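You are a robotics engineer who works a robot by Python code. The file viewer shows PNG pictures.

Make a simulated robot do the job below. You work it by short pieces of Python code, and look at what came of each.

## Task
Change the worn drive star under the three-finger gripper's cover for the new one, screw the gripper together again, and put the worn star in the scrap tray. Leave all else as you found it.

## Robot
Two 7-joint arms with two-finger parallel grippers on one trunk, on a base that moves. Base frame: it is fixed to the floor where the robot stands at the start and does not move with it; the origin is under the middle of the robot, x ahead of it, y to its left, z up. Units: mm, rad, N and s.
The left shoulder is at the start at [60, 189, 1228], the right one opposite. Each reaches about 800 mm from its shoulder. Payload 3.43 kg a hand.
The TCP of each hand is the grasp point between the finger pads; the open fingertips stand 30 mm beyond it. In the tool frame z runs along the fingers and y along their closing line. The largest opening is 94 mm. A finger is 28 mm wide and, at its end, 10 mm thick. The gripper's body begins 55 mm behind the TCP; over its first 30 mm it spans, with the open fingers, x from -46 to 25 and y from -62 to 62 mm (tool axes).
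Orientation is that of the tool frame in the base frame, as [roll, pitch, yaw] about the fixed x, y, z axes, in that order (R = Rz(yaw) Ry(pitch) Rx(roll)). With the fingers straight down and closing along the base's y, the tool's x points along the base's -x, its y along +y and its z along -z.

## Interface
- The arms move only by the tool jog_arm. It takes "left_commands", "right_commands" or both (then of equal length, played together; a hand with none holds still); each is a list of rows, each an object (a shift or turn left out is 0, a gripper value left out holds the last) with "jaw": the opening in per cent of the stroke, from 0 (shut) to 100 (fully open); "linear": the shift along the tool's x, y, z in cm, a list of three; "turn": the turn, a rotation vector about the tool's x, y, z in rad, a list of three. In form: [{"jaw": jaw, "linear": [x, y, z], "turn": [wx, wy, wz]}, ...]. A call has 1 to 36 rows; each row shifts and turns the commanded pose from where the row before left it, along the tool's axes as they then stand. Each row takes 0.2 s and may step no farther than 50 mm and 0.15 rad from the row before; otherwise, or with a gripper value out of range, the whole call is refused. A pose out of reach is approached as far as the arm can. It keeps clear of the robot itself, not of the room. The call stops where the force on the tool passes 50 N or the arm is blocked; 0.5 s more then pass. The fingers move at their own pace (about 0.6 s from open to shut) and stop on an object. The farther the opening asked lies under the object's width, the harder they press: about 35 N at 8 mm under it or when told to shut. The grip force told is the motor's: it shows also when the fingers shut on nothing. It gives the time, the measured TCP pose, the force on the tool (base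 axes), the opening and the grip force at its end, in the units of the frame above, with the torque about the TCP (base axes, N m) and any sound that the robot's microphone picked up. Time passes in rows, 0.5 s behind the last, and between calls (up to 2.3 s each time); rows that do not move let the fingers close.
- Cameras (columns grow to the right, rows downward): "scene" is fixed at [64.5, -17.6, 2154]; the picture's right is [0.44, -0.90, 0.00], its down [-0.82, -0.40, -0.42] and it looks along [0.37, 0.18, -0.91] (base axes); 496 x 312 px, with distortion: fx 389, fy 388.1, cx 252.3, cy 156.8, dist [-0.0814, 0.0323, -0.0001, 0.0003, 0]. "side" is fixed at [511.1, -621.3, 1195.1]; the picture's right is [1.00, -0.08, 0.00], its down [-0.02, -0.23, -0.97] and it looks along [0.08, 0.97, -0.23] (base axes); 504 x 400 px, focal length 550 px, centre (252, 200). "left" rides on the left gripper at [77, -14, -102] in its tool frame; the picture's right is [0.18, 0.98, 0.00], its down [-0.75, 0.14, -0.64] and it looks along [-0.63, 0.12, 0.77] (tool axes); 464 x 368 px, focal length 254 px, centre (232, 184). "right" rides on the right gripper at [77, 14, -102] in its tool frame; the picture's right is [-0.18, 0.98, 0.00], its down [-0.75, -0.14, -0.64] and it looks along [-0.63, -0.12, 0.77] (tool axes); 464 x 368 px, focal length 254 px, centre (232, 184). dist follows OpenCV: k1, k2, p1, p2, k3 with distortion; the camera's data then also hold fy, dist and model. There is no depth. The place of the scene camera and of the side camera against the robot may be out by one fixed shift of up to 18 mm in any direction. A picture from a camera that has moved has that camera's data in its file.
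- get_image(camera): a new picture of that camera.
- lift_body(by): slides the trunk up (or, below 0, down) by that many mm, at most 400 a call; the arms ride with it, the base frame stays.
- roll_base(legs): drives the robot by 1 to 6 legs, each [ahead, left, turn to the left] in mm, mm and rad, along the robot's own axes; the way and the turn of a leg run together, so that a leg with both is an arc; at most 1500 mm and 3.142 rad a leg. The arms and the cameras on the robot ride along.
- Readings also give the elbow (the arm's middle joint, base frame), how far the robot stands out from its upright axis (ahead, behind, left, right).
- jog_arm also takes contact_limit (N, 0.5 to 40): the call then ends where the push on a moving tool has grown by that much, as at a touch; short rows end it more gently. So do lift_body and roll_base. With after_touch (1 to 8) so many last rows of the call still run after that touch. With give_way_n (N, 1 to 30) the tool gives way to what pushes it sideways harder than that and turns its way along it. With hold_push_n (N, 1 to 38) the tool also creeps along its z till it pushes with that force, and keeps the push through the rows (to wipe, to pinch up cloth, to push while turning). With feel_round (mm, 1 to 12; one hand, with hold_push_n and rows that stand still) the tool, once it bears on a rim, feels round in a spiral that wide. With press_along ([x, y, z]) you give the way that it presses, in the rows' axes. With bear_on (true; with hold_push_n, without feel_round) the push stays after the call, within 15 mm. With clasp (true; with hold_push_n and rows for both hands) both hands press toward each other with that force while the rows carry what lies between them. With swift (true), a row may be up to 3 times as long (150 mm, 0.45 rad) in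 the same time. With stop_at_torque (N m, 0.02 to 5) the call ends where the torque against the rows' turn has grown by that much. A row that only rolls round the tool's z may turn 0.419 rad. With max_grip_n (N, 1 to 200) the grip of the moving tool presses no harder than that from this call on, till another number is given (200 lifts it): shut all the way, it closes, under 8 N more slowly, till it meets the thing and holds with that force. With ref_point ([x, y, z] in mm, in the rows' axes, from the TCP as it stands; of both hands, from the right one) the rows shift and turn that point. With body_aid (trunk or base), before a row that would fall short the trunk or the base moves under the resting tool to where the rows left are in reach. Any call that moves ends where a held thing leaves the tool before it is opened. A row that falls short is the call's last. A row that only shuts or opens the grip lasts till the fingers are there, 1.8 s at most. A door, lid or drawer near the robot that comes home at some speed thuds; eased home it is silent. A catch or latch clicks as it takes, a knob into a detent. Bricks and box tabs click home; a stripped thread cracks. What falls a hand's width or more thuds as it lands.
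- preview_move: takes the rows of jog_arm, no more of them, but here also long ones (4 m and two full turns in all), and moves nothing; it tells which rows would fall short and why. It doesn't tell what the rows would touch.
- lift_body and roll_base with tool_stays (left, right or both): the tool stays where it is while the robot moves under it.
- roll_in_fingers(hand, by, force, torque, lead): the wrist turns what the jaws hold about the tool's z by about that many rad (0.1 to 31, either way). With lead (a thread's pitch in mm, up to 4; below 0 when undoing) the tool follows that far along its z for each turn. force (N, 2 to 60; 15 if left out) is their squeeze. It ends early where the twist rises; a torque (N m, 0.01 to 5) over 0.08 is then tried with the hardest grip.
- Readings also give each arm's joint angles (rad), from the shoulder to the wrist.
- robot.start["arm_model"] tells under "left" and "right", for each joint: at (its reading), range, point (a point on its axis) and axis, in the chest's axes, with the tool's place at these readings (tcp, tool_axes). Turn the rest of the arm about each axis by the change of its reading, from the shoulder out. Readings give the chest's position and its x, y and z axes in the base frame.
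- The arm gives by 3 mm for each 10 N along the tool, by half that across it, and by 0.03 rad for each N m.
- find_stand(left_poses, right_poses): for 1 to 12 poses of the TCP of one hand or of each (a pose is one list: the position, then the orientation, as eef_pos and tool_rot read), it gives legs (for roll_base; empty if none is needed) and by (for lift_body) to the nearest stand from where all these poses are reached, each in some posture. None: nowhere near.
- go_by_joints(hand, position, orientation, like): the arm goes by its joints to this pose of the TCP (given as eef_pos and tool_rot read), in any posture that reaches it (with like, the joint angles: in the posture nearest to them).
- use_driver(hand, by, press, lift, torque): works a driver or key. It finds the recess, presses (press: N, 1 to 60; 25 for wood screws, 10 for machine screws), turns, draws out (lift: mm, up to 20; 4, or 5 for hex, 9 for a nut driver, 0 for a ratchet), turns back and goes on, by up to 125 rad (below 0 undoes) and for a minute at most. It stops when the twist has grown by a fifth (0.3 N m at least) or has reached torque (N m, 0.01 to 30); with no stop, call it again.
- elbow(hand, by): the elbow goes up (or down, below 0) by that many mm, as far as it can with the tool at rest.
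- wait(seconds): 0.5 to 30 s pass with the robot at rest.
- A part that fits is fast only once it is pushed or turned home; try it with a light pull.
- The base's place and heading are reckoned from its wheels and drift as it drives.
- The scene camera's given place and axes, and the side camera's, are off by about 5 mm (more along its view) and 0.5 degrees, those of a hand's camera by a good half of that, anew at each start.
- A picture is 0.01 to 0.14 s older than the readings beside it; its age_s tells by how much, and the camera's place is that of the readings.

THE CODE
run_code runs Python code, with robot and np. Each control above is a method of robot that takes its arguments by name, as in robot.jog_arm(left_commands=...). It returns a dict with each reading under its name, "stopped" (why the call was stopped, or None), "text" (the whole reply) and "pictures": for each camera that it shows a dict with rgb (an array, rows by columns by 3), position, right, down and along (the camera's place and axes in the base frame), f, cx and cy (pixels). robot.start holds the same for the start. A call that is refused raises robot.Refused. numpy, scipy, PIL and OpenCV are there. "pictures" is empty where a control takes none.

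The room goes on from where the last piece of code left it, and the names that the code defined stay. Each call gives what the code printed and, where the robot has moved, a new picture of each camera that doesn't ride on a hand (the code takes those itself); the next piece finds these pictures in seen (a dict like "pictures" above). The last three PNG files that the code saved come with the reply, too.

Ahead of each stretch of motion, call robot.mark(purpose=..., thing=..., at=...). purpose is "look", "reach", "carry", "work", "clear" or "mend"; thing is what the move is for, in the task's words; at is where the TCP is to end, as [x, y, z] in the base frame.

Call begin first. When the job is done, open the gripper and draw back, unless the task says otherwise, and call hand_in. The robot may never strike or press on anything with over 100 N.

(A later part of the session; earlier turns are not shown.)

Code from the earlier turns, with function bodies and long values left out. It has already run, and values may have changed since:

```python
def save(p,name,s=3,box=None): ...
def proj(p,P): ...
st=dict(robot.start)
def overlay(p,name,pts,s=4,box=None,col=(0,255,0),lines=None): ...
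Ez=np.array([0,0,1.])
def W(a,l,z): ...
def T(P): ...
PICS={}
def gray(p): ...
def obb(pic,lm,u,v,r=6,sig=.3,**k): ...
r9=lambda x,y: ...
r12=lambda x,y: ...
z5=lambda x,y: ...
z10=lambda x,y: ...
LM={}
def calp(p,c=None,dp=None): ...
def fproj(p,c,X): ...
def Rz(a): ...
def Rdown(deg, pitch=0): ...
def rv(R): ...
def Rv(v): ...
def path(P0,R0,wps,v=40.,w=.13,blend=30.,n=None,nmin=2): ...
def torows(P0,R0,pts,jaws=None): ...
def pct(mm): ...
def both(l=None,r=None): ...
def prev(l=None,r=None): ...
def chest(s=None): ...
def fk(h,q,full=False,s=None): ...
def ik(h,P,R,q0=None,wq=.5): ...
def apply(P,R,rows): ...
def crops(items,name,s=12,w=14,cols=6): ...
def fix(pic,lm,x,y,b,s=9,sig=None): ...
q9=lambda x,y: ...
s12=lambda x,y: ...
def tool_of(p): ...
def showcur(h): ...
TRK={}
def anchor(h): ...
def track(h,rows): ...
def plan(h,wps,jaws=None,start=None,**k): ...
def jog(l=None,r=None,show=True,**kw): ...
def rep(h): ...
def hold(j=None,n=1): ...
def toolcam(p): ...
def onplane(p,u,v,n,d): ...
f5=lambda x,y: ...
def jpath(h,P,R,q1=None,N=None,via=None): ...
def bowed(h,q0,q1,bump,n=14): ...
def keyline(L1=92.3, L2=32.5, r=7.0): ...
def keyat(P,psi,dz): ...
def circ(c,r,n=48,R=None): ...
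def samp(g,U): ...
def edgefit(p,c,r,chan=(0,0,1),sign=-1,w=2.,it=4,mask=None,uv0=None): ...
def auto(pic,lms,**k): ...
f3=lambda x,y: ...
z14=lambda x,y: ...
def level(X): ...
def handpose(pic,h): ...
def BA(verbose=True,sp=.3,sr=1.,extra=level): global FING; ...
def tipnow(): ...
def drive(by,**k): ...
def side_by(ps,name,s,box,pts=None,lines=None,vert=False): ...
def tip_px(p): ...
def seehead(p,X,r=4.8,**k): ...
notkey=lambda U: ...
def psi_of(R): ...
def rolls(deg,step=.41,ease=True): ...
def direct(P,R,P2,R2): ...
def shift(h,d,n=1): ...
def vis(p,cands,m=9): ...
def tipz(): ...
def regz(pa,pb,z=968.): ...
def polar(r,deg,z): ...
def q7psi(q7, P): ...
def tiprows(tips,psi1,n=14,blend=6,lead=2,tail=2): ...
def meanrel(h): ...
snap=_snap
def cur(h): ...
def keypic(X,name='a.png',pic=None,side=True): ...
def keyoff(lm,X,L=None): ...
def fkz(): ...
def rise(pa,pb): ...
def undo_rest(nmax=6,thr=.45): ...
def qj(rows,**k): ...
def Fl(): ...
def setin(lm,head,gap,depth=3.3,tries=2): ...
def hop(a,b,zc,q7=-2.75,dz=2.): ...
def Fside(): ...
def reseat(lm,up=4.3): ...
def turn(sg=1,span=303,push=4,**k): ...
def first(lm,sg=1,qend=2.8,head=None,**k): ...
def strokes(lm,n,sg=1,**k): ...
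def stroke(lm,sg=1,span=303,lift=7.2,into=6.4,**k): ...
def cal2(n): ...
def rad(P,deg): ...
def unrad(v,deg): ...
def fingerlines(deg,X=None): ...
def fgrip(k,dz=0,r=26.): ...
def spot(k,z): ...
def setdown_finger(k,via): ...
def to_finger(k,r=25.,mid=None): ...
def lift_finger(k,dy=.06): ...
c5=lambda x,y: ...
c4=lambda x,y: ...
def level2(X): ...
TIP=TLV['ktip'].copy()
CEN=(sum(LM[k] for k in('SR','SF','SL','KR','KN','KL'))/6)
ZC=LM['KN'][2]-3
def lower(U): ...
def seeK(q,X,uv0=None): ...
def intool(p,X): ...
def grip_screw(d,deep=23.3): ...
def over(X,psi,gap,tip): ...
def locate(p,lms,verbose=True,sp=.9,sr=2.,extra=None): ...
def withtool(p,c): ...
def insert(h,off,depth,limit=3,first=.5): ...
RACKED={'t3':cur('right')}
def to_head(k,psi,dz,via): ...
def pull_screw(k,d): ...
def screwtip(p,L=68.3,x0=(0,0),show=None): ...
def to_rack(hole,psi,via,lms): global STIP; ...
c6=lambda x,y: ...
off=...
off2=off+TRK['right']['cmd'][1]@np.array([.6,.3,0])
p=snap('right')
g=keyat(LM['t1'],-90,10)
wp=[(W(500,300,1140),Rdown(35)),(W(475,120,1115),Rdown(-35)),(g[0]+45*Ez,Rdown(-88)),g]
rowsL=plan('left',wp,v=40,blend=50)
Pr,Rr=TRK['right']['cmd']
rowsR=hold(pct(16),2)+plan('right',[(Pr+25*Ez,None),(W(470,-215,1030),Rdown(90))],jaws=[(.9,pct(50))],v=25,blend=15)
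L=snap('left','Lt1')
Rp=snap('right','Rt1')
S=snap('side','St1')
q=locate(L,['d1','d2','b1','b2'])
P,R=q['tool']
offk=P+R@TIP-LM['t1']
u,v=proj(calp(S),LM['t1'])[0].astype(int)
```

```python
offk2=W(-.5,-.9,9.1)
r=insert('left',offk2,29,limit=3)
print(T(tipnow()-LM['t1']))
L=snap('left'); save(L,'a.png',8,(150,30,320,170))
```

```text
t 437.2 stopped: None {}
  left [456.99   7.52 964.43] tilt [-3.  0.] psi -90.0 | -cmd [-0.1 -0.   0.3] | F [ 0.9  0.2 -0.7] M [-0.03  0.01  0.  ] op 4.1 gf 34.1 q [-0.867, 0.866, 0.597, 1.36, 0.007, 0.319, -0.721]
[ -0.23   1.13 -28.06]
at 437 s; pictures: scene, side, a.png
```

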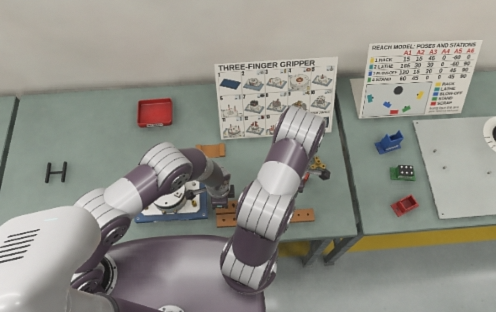

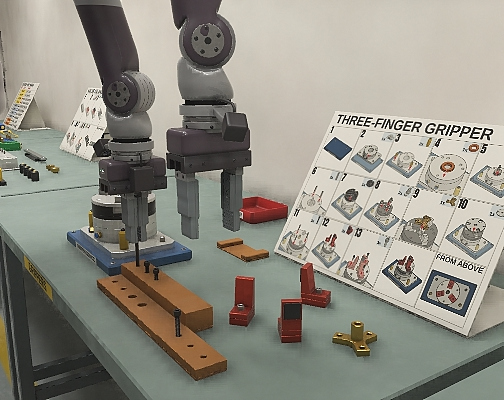

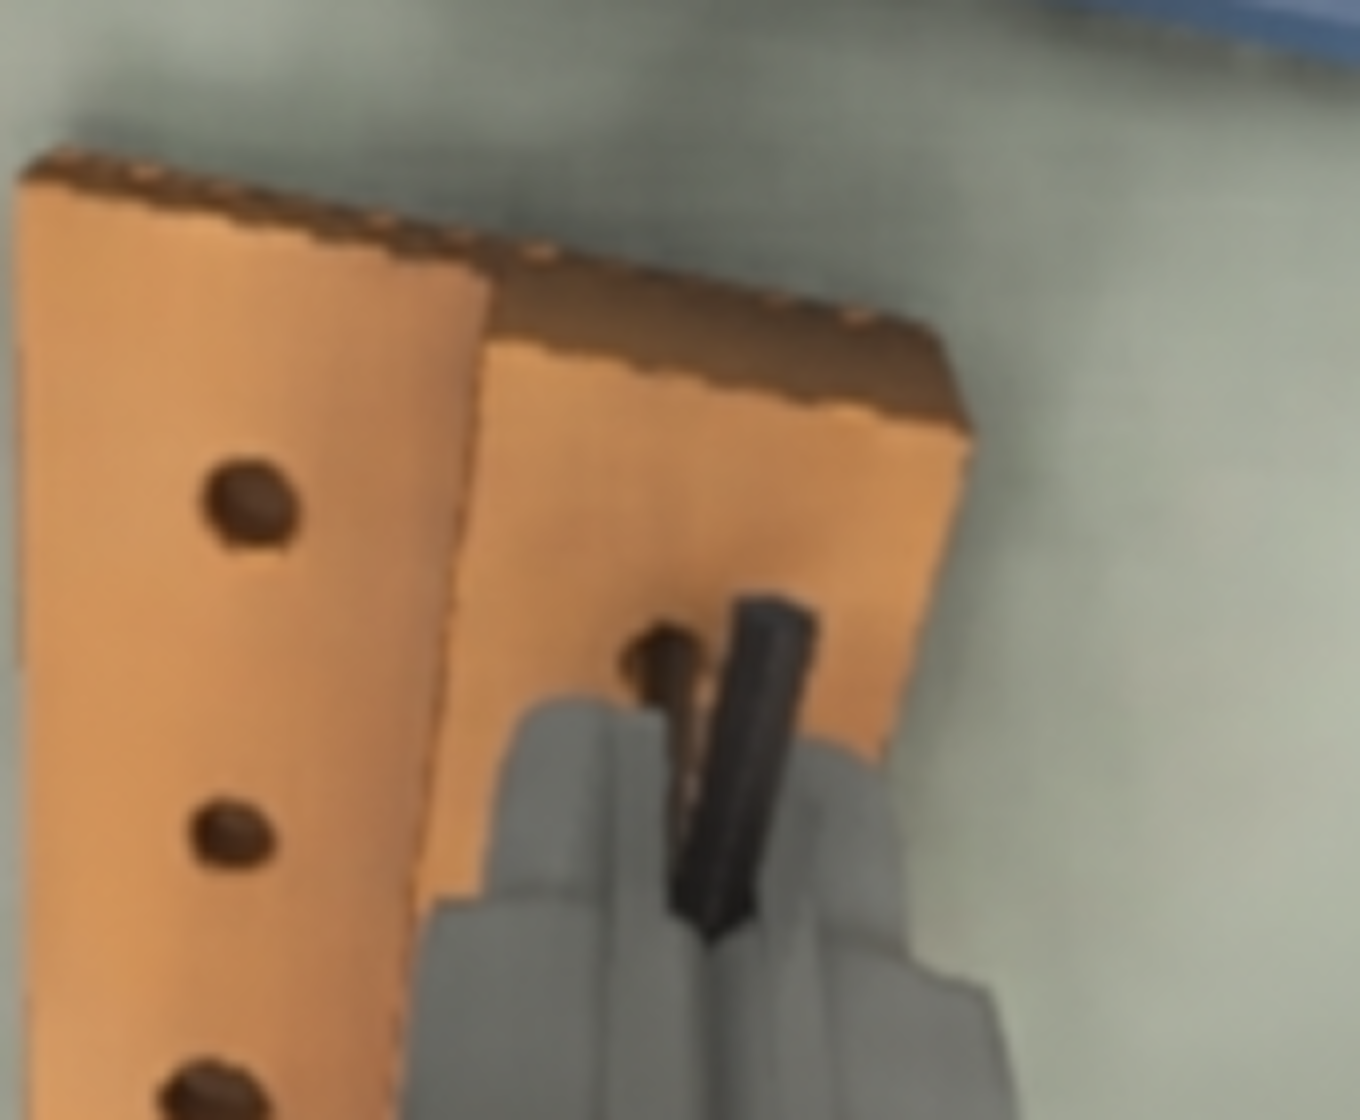

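```python
robot.mark(purpose='carry',thing='hex key, stood in the rack',at=(TRK['left']['cmd'][0]-2*Ez).tolist())
r=jog([{'linear':[0,0,.06],'turn':[0,-.02,0]}]*2+[{'linear':[0,0,.1]}]*3,None,contact_limit=2.5,ref_point=(TIP-[0,0,14]).tolist())
print(T(tipnow()-LM['t1']))
L=snap('left','KEYPARK'); save(L,'a.png',8,(150,30,320,170))
```

```text
t 438.3 stopped: stopped in row 3 (left hand): the force on the tool changed by as much as was asked; the commanded pose now lies on the row's line, as far along as the tool got {'stopped in row 3 (left hand)': "the force on the tool changed by as much as was asked; the commanded pose now lies on the row's line, as far along as the tool got"}
  left [456.78   9.39 962.69] tilt [  1. -36.] psi -90.1 | -cmd [0. 0. 0.] | F [-0.4 -0.5 -0.2] M [-0.05 -0.02  0.01] op 4.1 gf 35.3 q [-0.852, 0.848, 0.62, 1.379, 0.087, 0.269, -0.815]
[ -0.04  -0.65 -29.7 ]
at 438 s; pictures: scene, side, a.png
```

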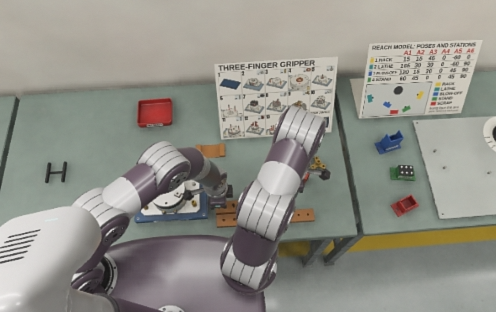

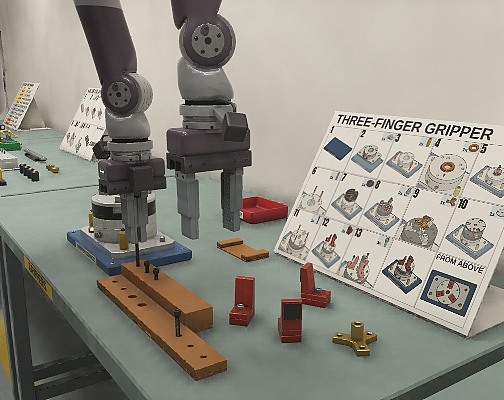

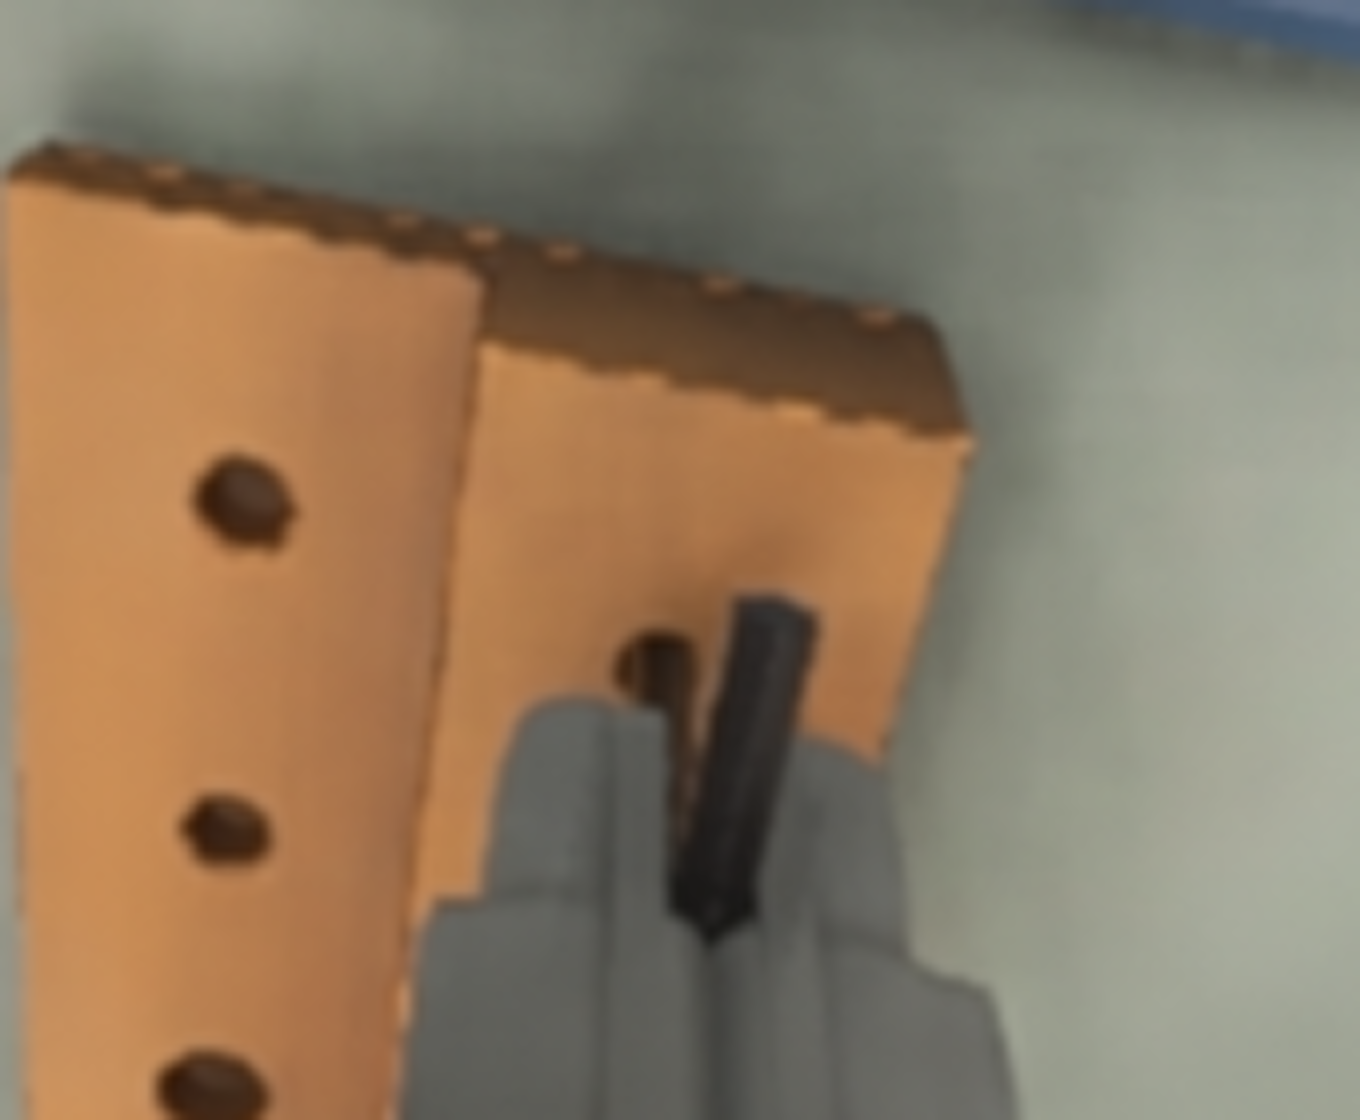

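```python
KEYPARK=cur('left'); print(T(KEYPARK[0]))
OPEN=66.; DC=12.5+np.sqrt(60**2-(OPEN/2)**2); print(DC)
def clasp_poses(C,ztip,gap=0,yaw=0):
    e=Rz(np.radians(yaw))@W(0,1,0); c=np.r_[C[:2],ztip+30]
    return (c+e*(DC+gap),Rdown(-90+yaw)),(c-e*(DC+gap),Rdown(90+yaw))
gl,gr=clasp_poses(CEN,963.5,7)
Pl,Rl=TRK['left']['cmd']; Pr,Rr=TRK['right']['cmd']
rowsL=hold(pct(14),2)+plan('left',[(Pl-Rl[:,2]*62,None),(gl[0]+W(-4,0,42),gl[1]),gl],jaws=[(1.2,pct(OPEN))],v=36,blend=30)
rowsR=hold(None,3)+plan('right',[(gr[0]+W(4,-20,42),gr[1]),gr],jaws=[(.2,pct(OPEN))],v=36,blend=30,n=len(rowsL)-3)
prev(rowsL,rowsR)
# whole carry
def mv(R,d): return {'linear':(R.T@np.array(d)/10).tolist()}
COVSPOT=W(570,-55,866)
dd=COVSPOT-np.r_[CEN[:2],866]
xl=[mv(gl[1],W(0,-9,0)),mv(gl[1],30*Ez),mv(gl[1],dd/2),mv(gl[1],dd/2),mv(gl[1],-133*Ez)]
xr=[mv(gr[1],W(0,9,0)),mv(gr[1],30*Ez),mv(gr[1],dd/2),mv(gr[1],dd/2),mv(gr[1],-133*Ez)]
r=prev(rowsL+xl,rowsR+xr); print({k:v for k,v in r.items() if k!='pictures'})
```

```text
[456.78   9.39 962.69]
62.6098792654702
13 13 every row is in reach
18 18 every row is in reach
{'stopped': None, 'text': 'every row is in reach', 'every row is in reach': ''}
at 438 s; pictures: scene, side
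```

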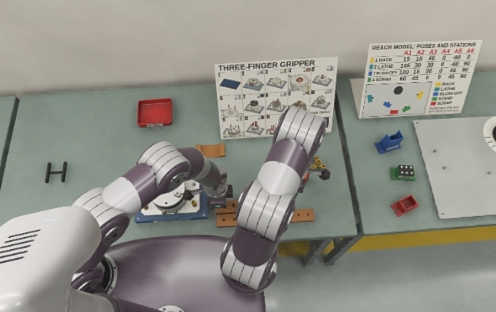

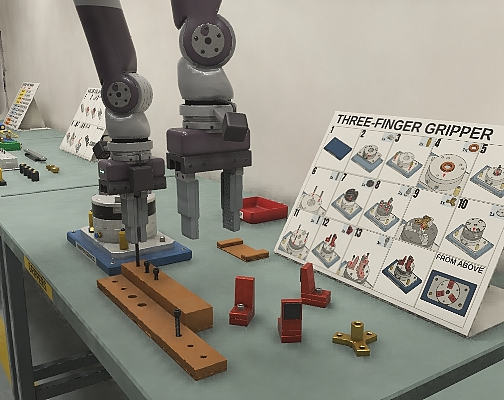

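```python
rowsL=hold(pct(14),2)+plan('left',[(Pl-Rl[:,2]*62,None),(gl[0]+W(-4,0,42),gl[1]),gl],jaws=[(1.2,pct(OPEN))],v=36,blend=30,n=12)
rowsR=hold(None,2)+plan('right',[(gr[0]+W(4,-20,42),gr[1]),gr],jaws=[(.2,pct(OPEN))],v=36,blend=30,n=12)
def trace(h,rows):
    P,R=TRK[h]['cmd']; o=[]
    for r in rows:
        P=P+R@(np.array(r.get('linear',[0,0,0]))*10); R=R@Rv(np.array(r.get('turn',[0,0,0]),float)); o.append(T(P))
    return np.array(o)
a,b=trace('left',rowsL),trace('right',rowsR)
print(np.c_[a,b,a[:,1]-b[:,1]].round(0))
assert (a[:,1]-b[:,1]).min()>135
robot.mark(purpose='reach',thing='cover, by its rim with both hands',at=gr[0].tolist())
r=jog(rowsL,rowsR)
L=snap('left','Lc0'); Rp=snap('right','Rc0'); S=snap('side','Sc0')
save(L,'a.png',3); save(Rp,'b.png',3); save(S,'c.png',8,(60,130,220,300))
```

```text
[[ 457.    9.  963.  470. -215. 1031.  224.]
 [ 457.    9.  963.  470. -215. 1031.  224.]
 [ 457.   10.  977.  472. -200. 1031.  210.]
 [ 457.   12. 1004.  476. -171. 1031.  182.]
 [ 461.   33. 1025.  480. -137. 1032.  170.]
 [ 467.   64. 1027.  485. -103. 1033.  168.]
 [ 473.   96. 1028.  489.  -69. 1033.  165.]
 [ 479.  128. 1030.  493.  -35. 1034.  163.]
 [ 485.  159. 1031.  498.   -2. 1034.  161.]
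 [ 491.  191. 1033.  502.   32. 1035.  159.]
 [ 496.  222. 1034.  507.   66. 1035.  156.]
 [ 503.  252. 1028.  509.   98. 1026.  154.]
 [ 505.  255. 1005.  508.  110. 1004.  144.]
 [ 507.  255.  994.  507.  115.  994.  139.]]
t 442.6 stopped: None {}
  left [507.18 256.55 993.08] tilt [ 0. -5.] psi -90.3 | -cmd [ 0.3  0.9 -0.2] | F [-0.4 -1.1 -0.2] M [-0.04 -0.    0.02] op 66.0 gf 0.0 q [-0.187, 0.569, 0.789, 1.662, 0.037, 0.12, -1.435]
  right [505.24 117.35 992.13] tilt [ 1. -8.] psi 90.2 | -cmd [-0.9  1.3 -0.9] | F [ 0.1  0.3 -0.4] M [-0.   -0.02  0.  ] op 65.6 gf 0.0 q [-0.531, 0.661, 0.709, 1.538, -0.03, 0.236, -1.004]
at 443 s; pictures: scene, side, a.png, b.png, c.png
```

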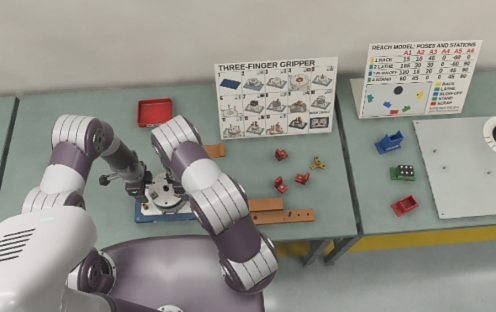

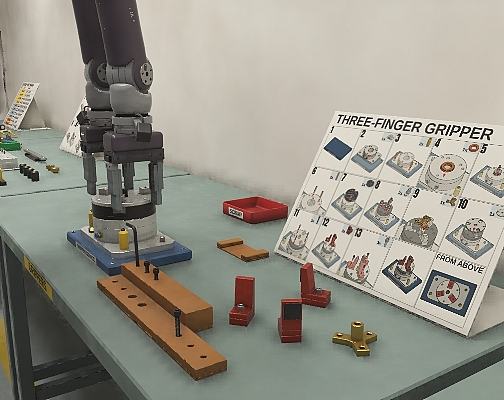

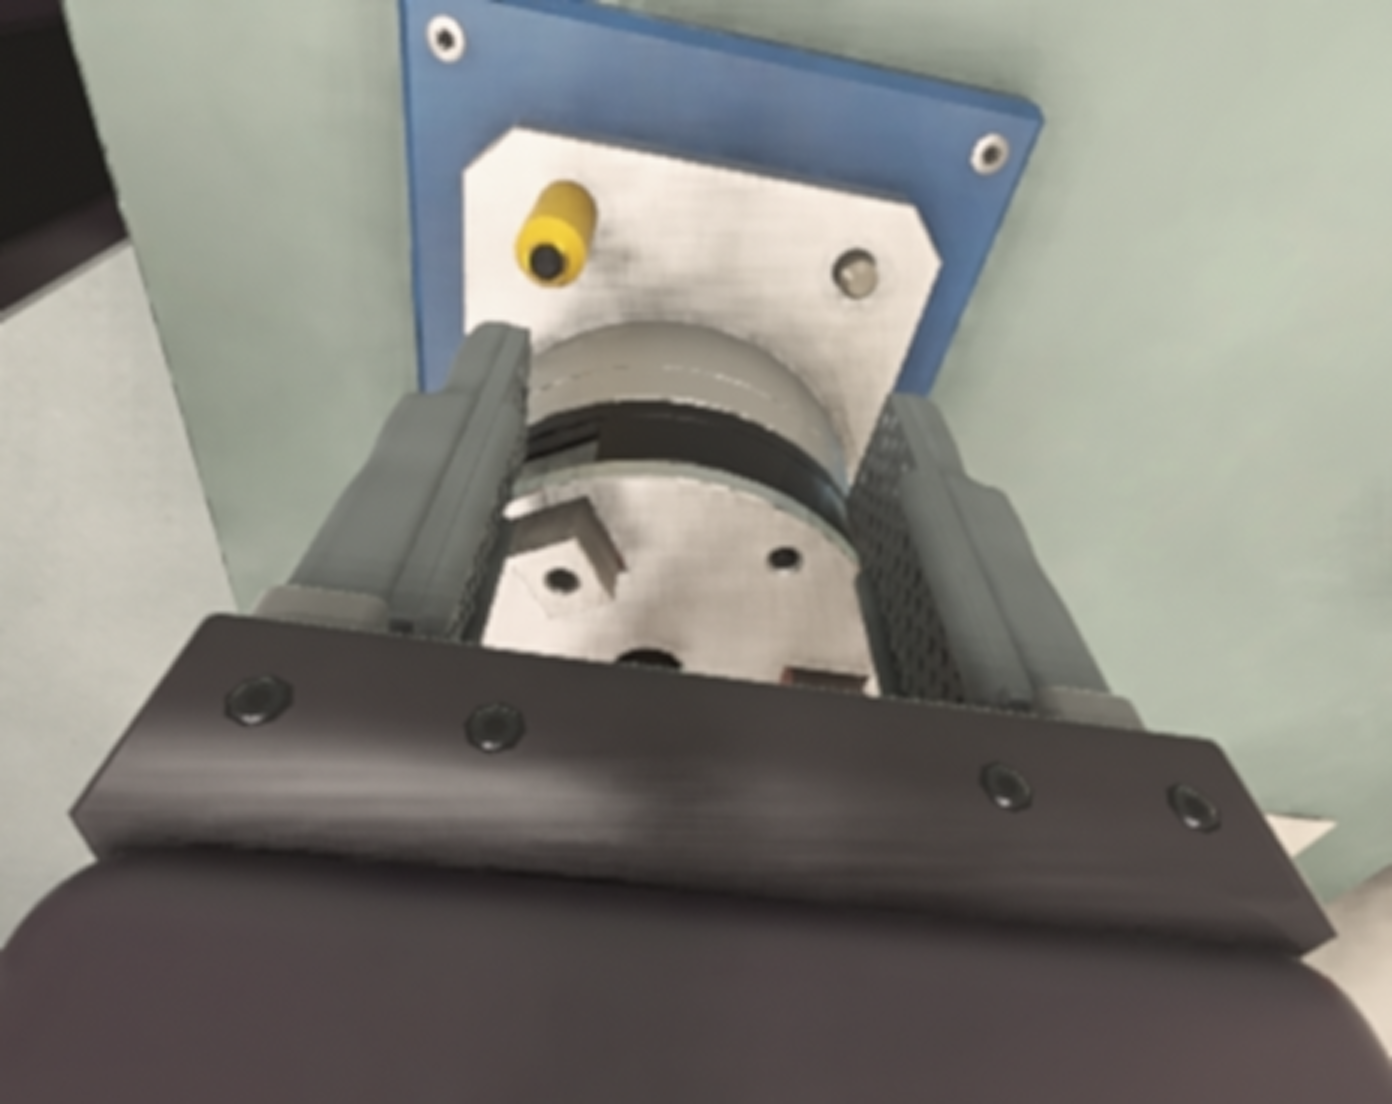

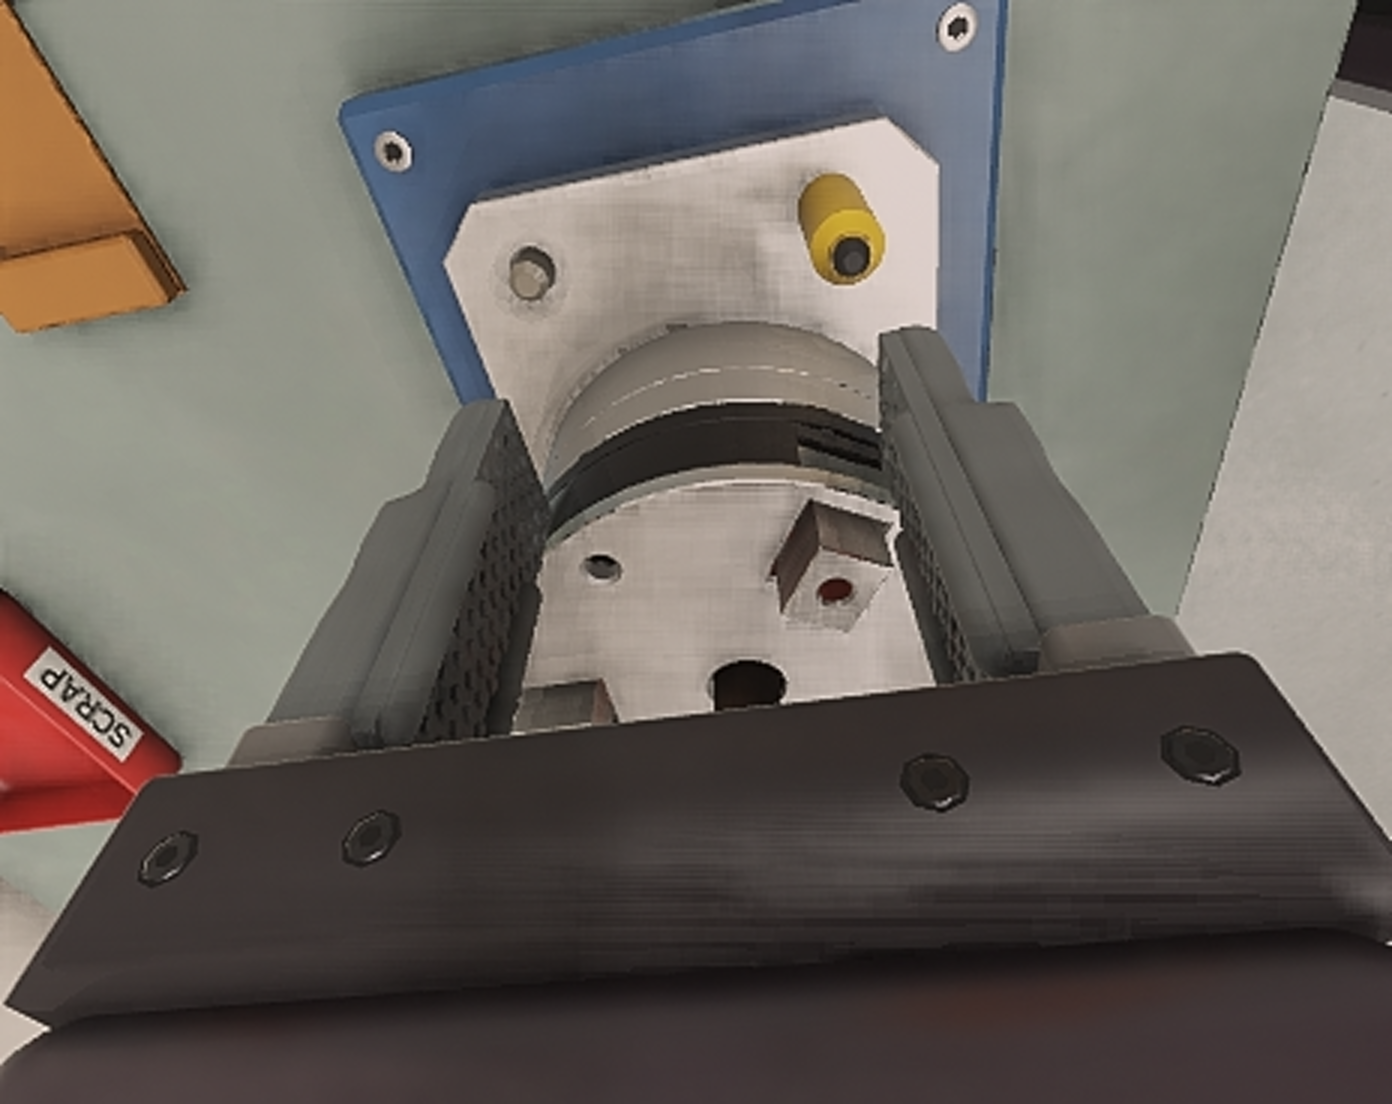

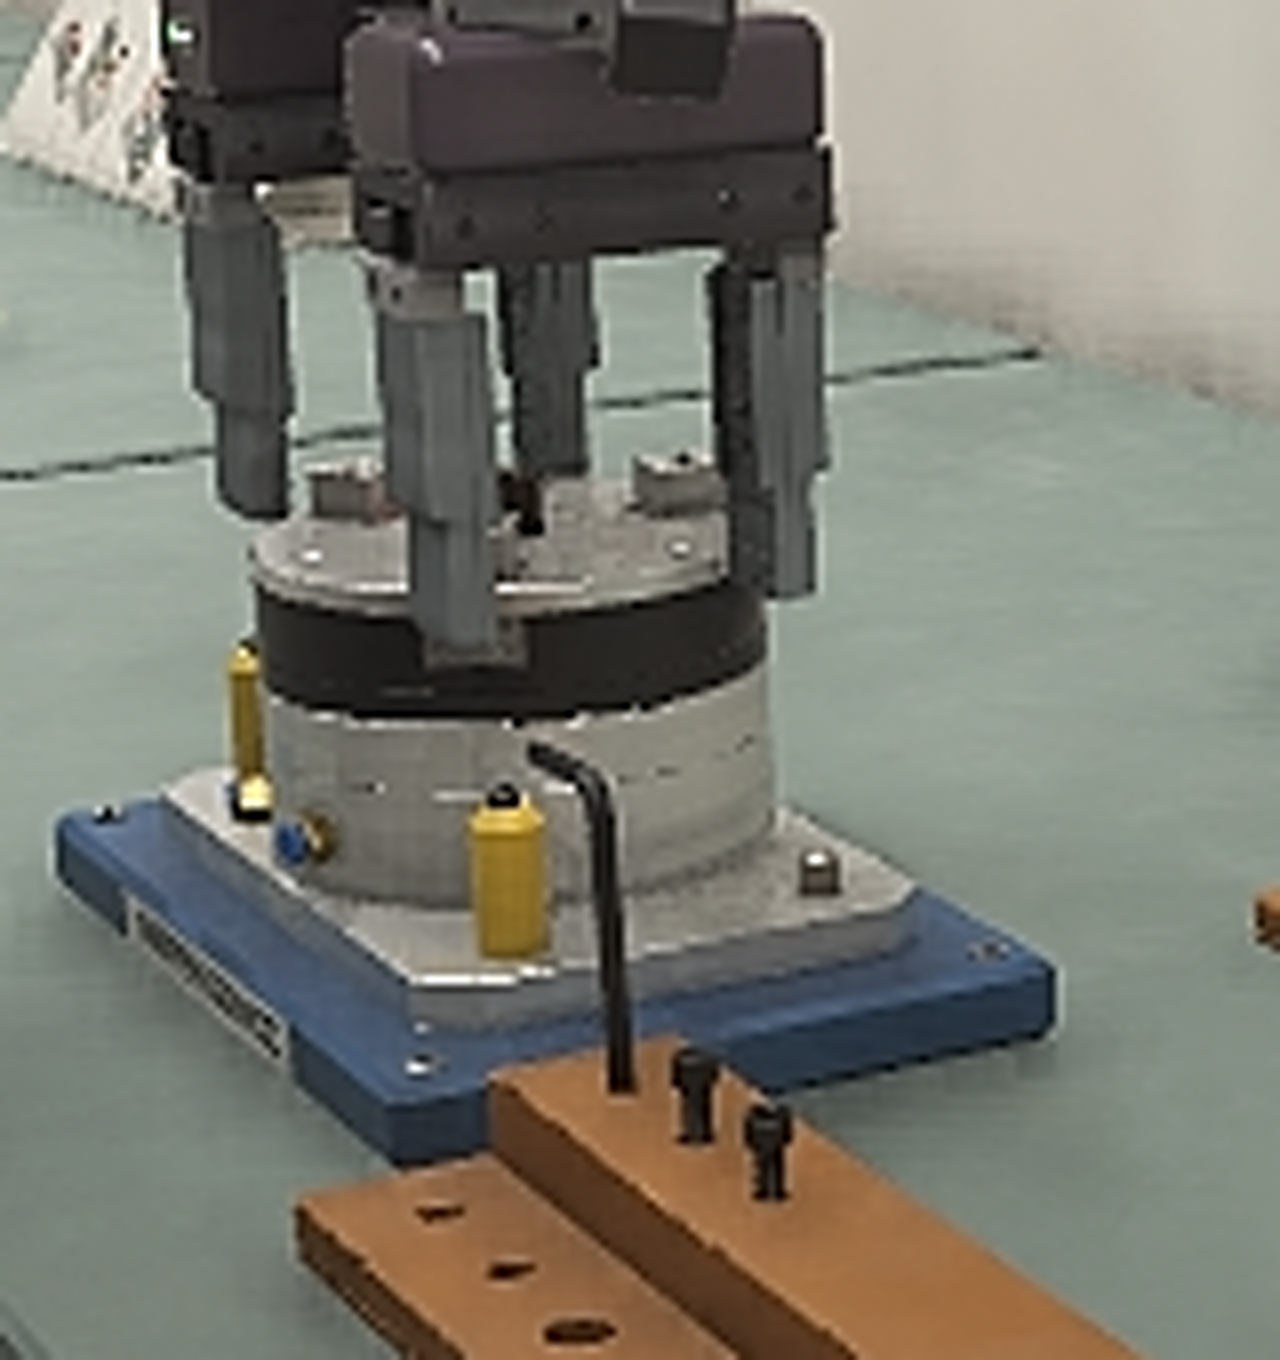

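```python
for k in ['p1','p2','p3','p4','nR','nL','hF','hR','hub','KR','KL','SR','SL']: print(k,T(LM[k]).round(2))
print(T(CEN),ZC)
```

```text
p1 [438.65  72.34 880.62]
p2 [574.29  72.56 880.66]
p3 [574.2  298.02 880.64]
p4 [437.97 297.93 880.63]
nR [546.3  103.49 900.59]
nL [545.67 267.61 900.59]
hF [551.3  184.73 979.42]
hR [484.2  146.47 979.43]
hub [506.63 185.14 980.28]
KR [531.   142.74 970.8 ]
KL [530.97 227.52 970.79]
SR [484.34 146.53 993.44]
SL [484.31 223.56 993.41]
[506.56 185.07 982.09] 967.768378868757
at 443 s; pictures: none, as the robot has not moved
```

```python
def tenon(deg,z,h=9,r=44.5): return unrad([[r-h,-h,z],[r+h,-h,z],[r+h,h,z],[r-h,h,z],[r-h,-h,z]],deg)
LM['hL']=polar(44.6,120,979.42)
qR=calp(PICS['Rc0']); qL=calp(PICS['Lc0'])
uvR,_=edgefit(qR,LM['hR'],3.0,(0,1,1),+1,w=2.5); uvL,_=edgefit(qL,LM['hL'],3.0,(1,1,1),+1,w=2.5)
qR=locate(PICS['Rc0'],['p1','p2'],extra={'hR':uvR}); qL=locate(PICS['Lc0'],['p3','p4'],extra={'hL':uvL})
def fedges(P,R,op,x=12.5,zt=30):
    return [P+np.array([[x,s*op/2,5],[x,s*op/2,zt],[-x,s*op/2,zt],[-x,s*op/2,5]])@R.T for s in(1,-1)]
for q,n,h in((qR,'a.png','right'),(qL,'b.png','left')):
    P,R=q['tool']; print(h,T(P),(1000*T(R[:,2])[:2]).round(0),psi_of(R))
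    ln=[circ(np.r_[CEN[:2],z],60,180) for z in(967.8,961.8)]+fedges(P,R,st[h+'_opening'])+[tenon(d,z) for d in(0,120,-120) for z in(979.4,967.8)]
    overlay(q,n,None,9,(150,95,325,245),lines=ln)
save(PICS['Rc0'],'c.png',9,(150,95,325,245))
```

```text
locate [-0.46  0.86 -0.61 -0.37  1.09 -1.16] res {'p1': 0.3, 'p2': 0.3, 'hR': 0.3}
locate [-0.19  1.15 -0.6   0.38  1.81  1.79] res {'p3': 0.3, 'p4': 0.7, 'hL': 0.3}
right [504.92 117.14 992.56] [ 1. -8.] 90.11302548032063
left [507.01 255.62 993.39] [-1. -5.] -90.28212368233827
at 443 s; pictures: a.png, b.png, c.png
```

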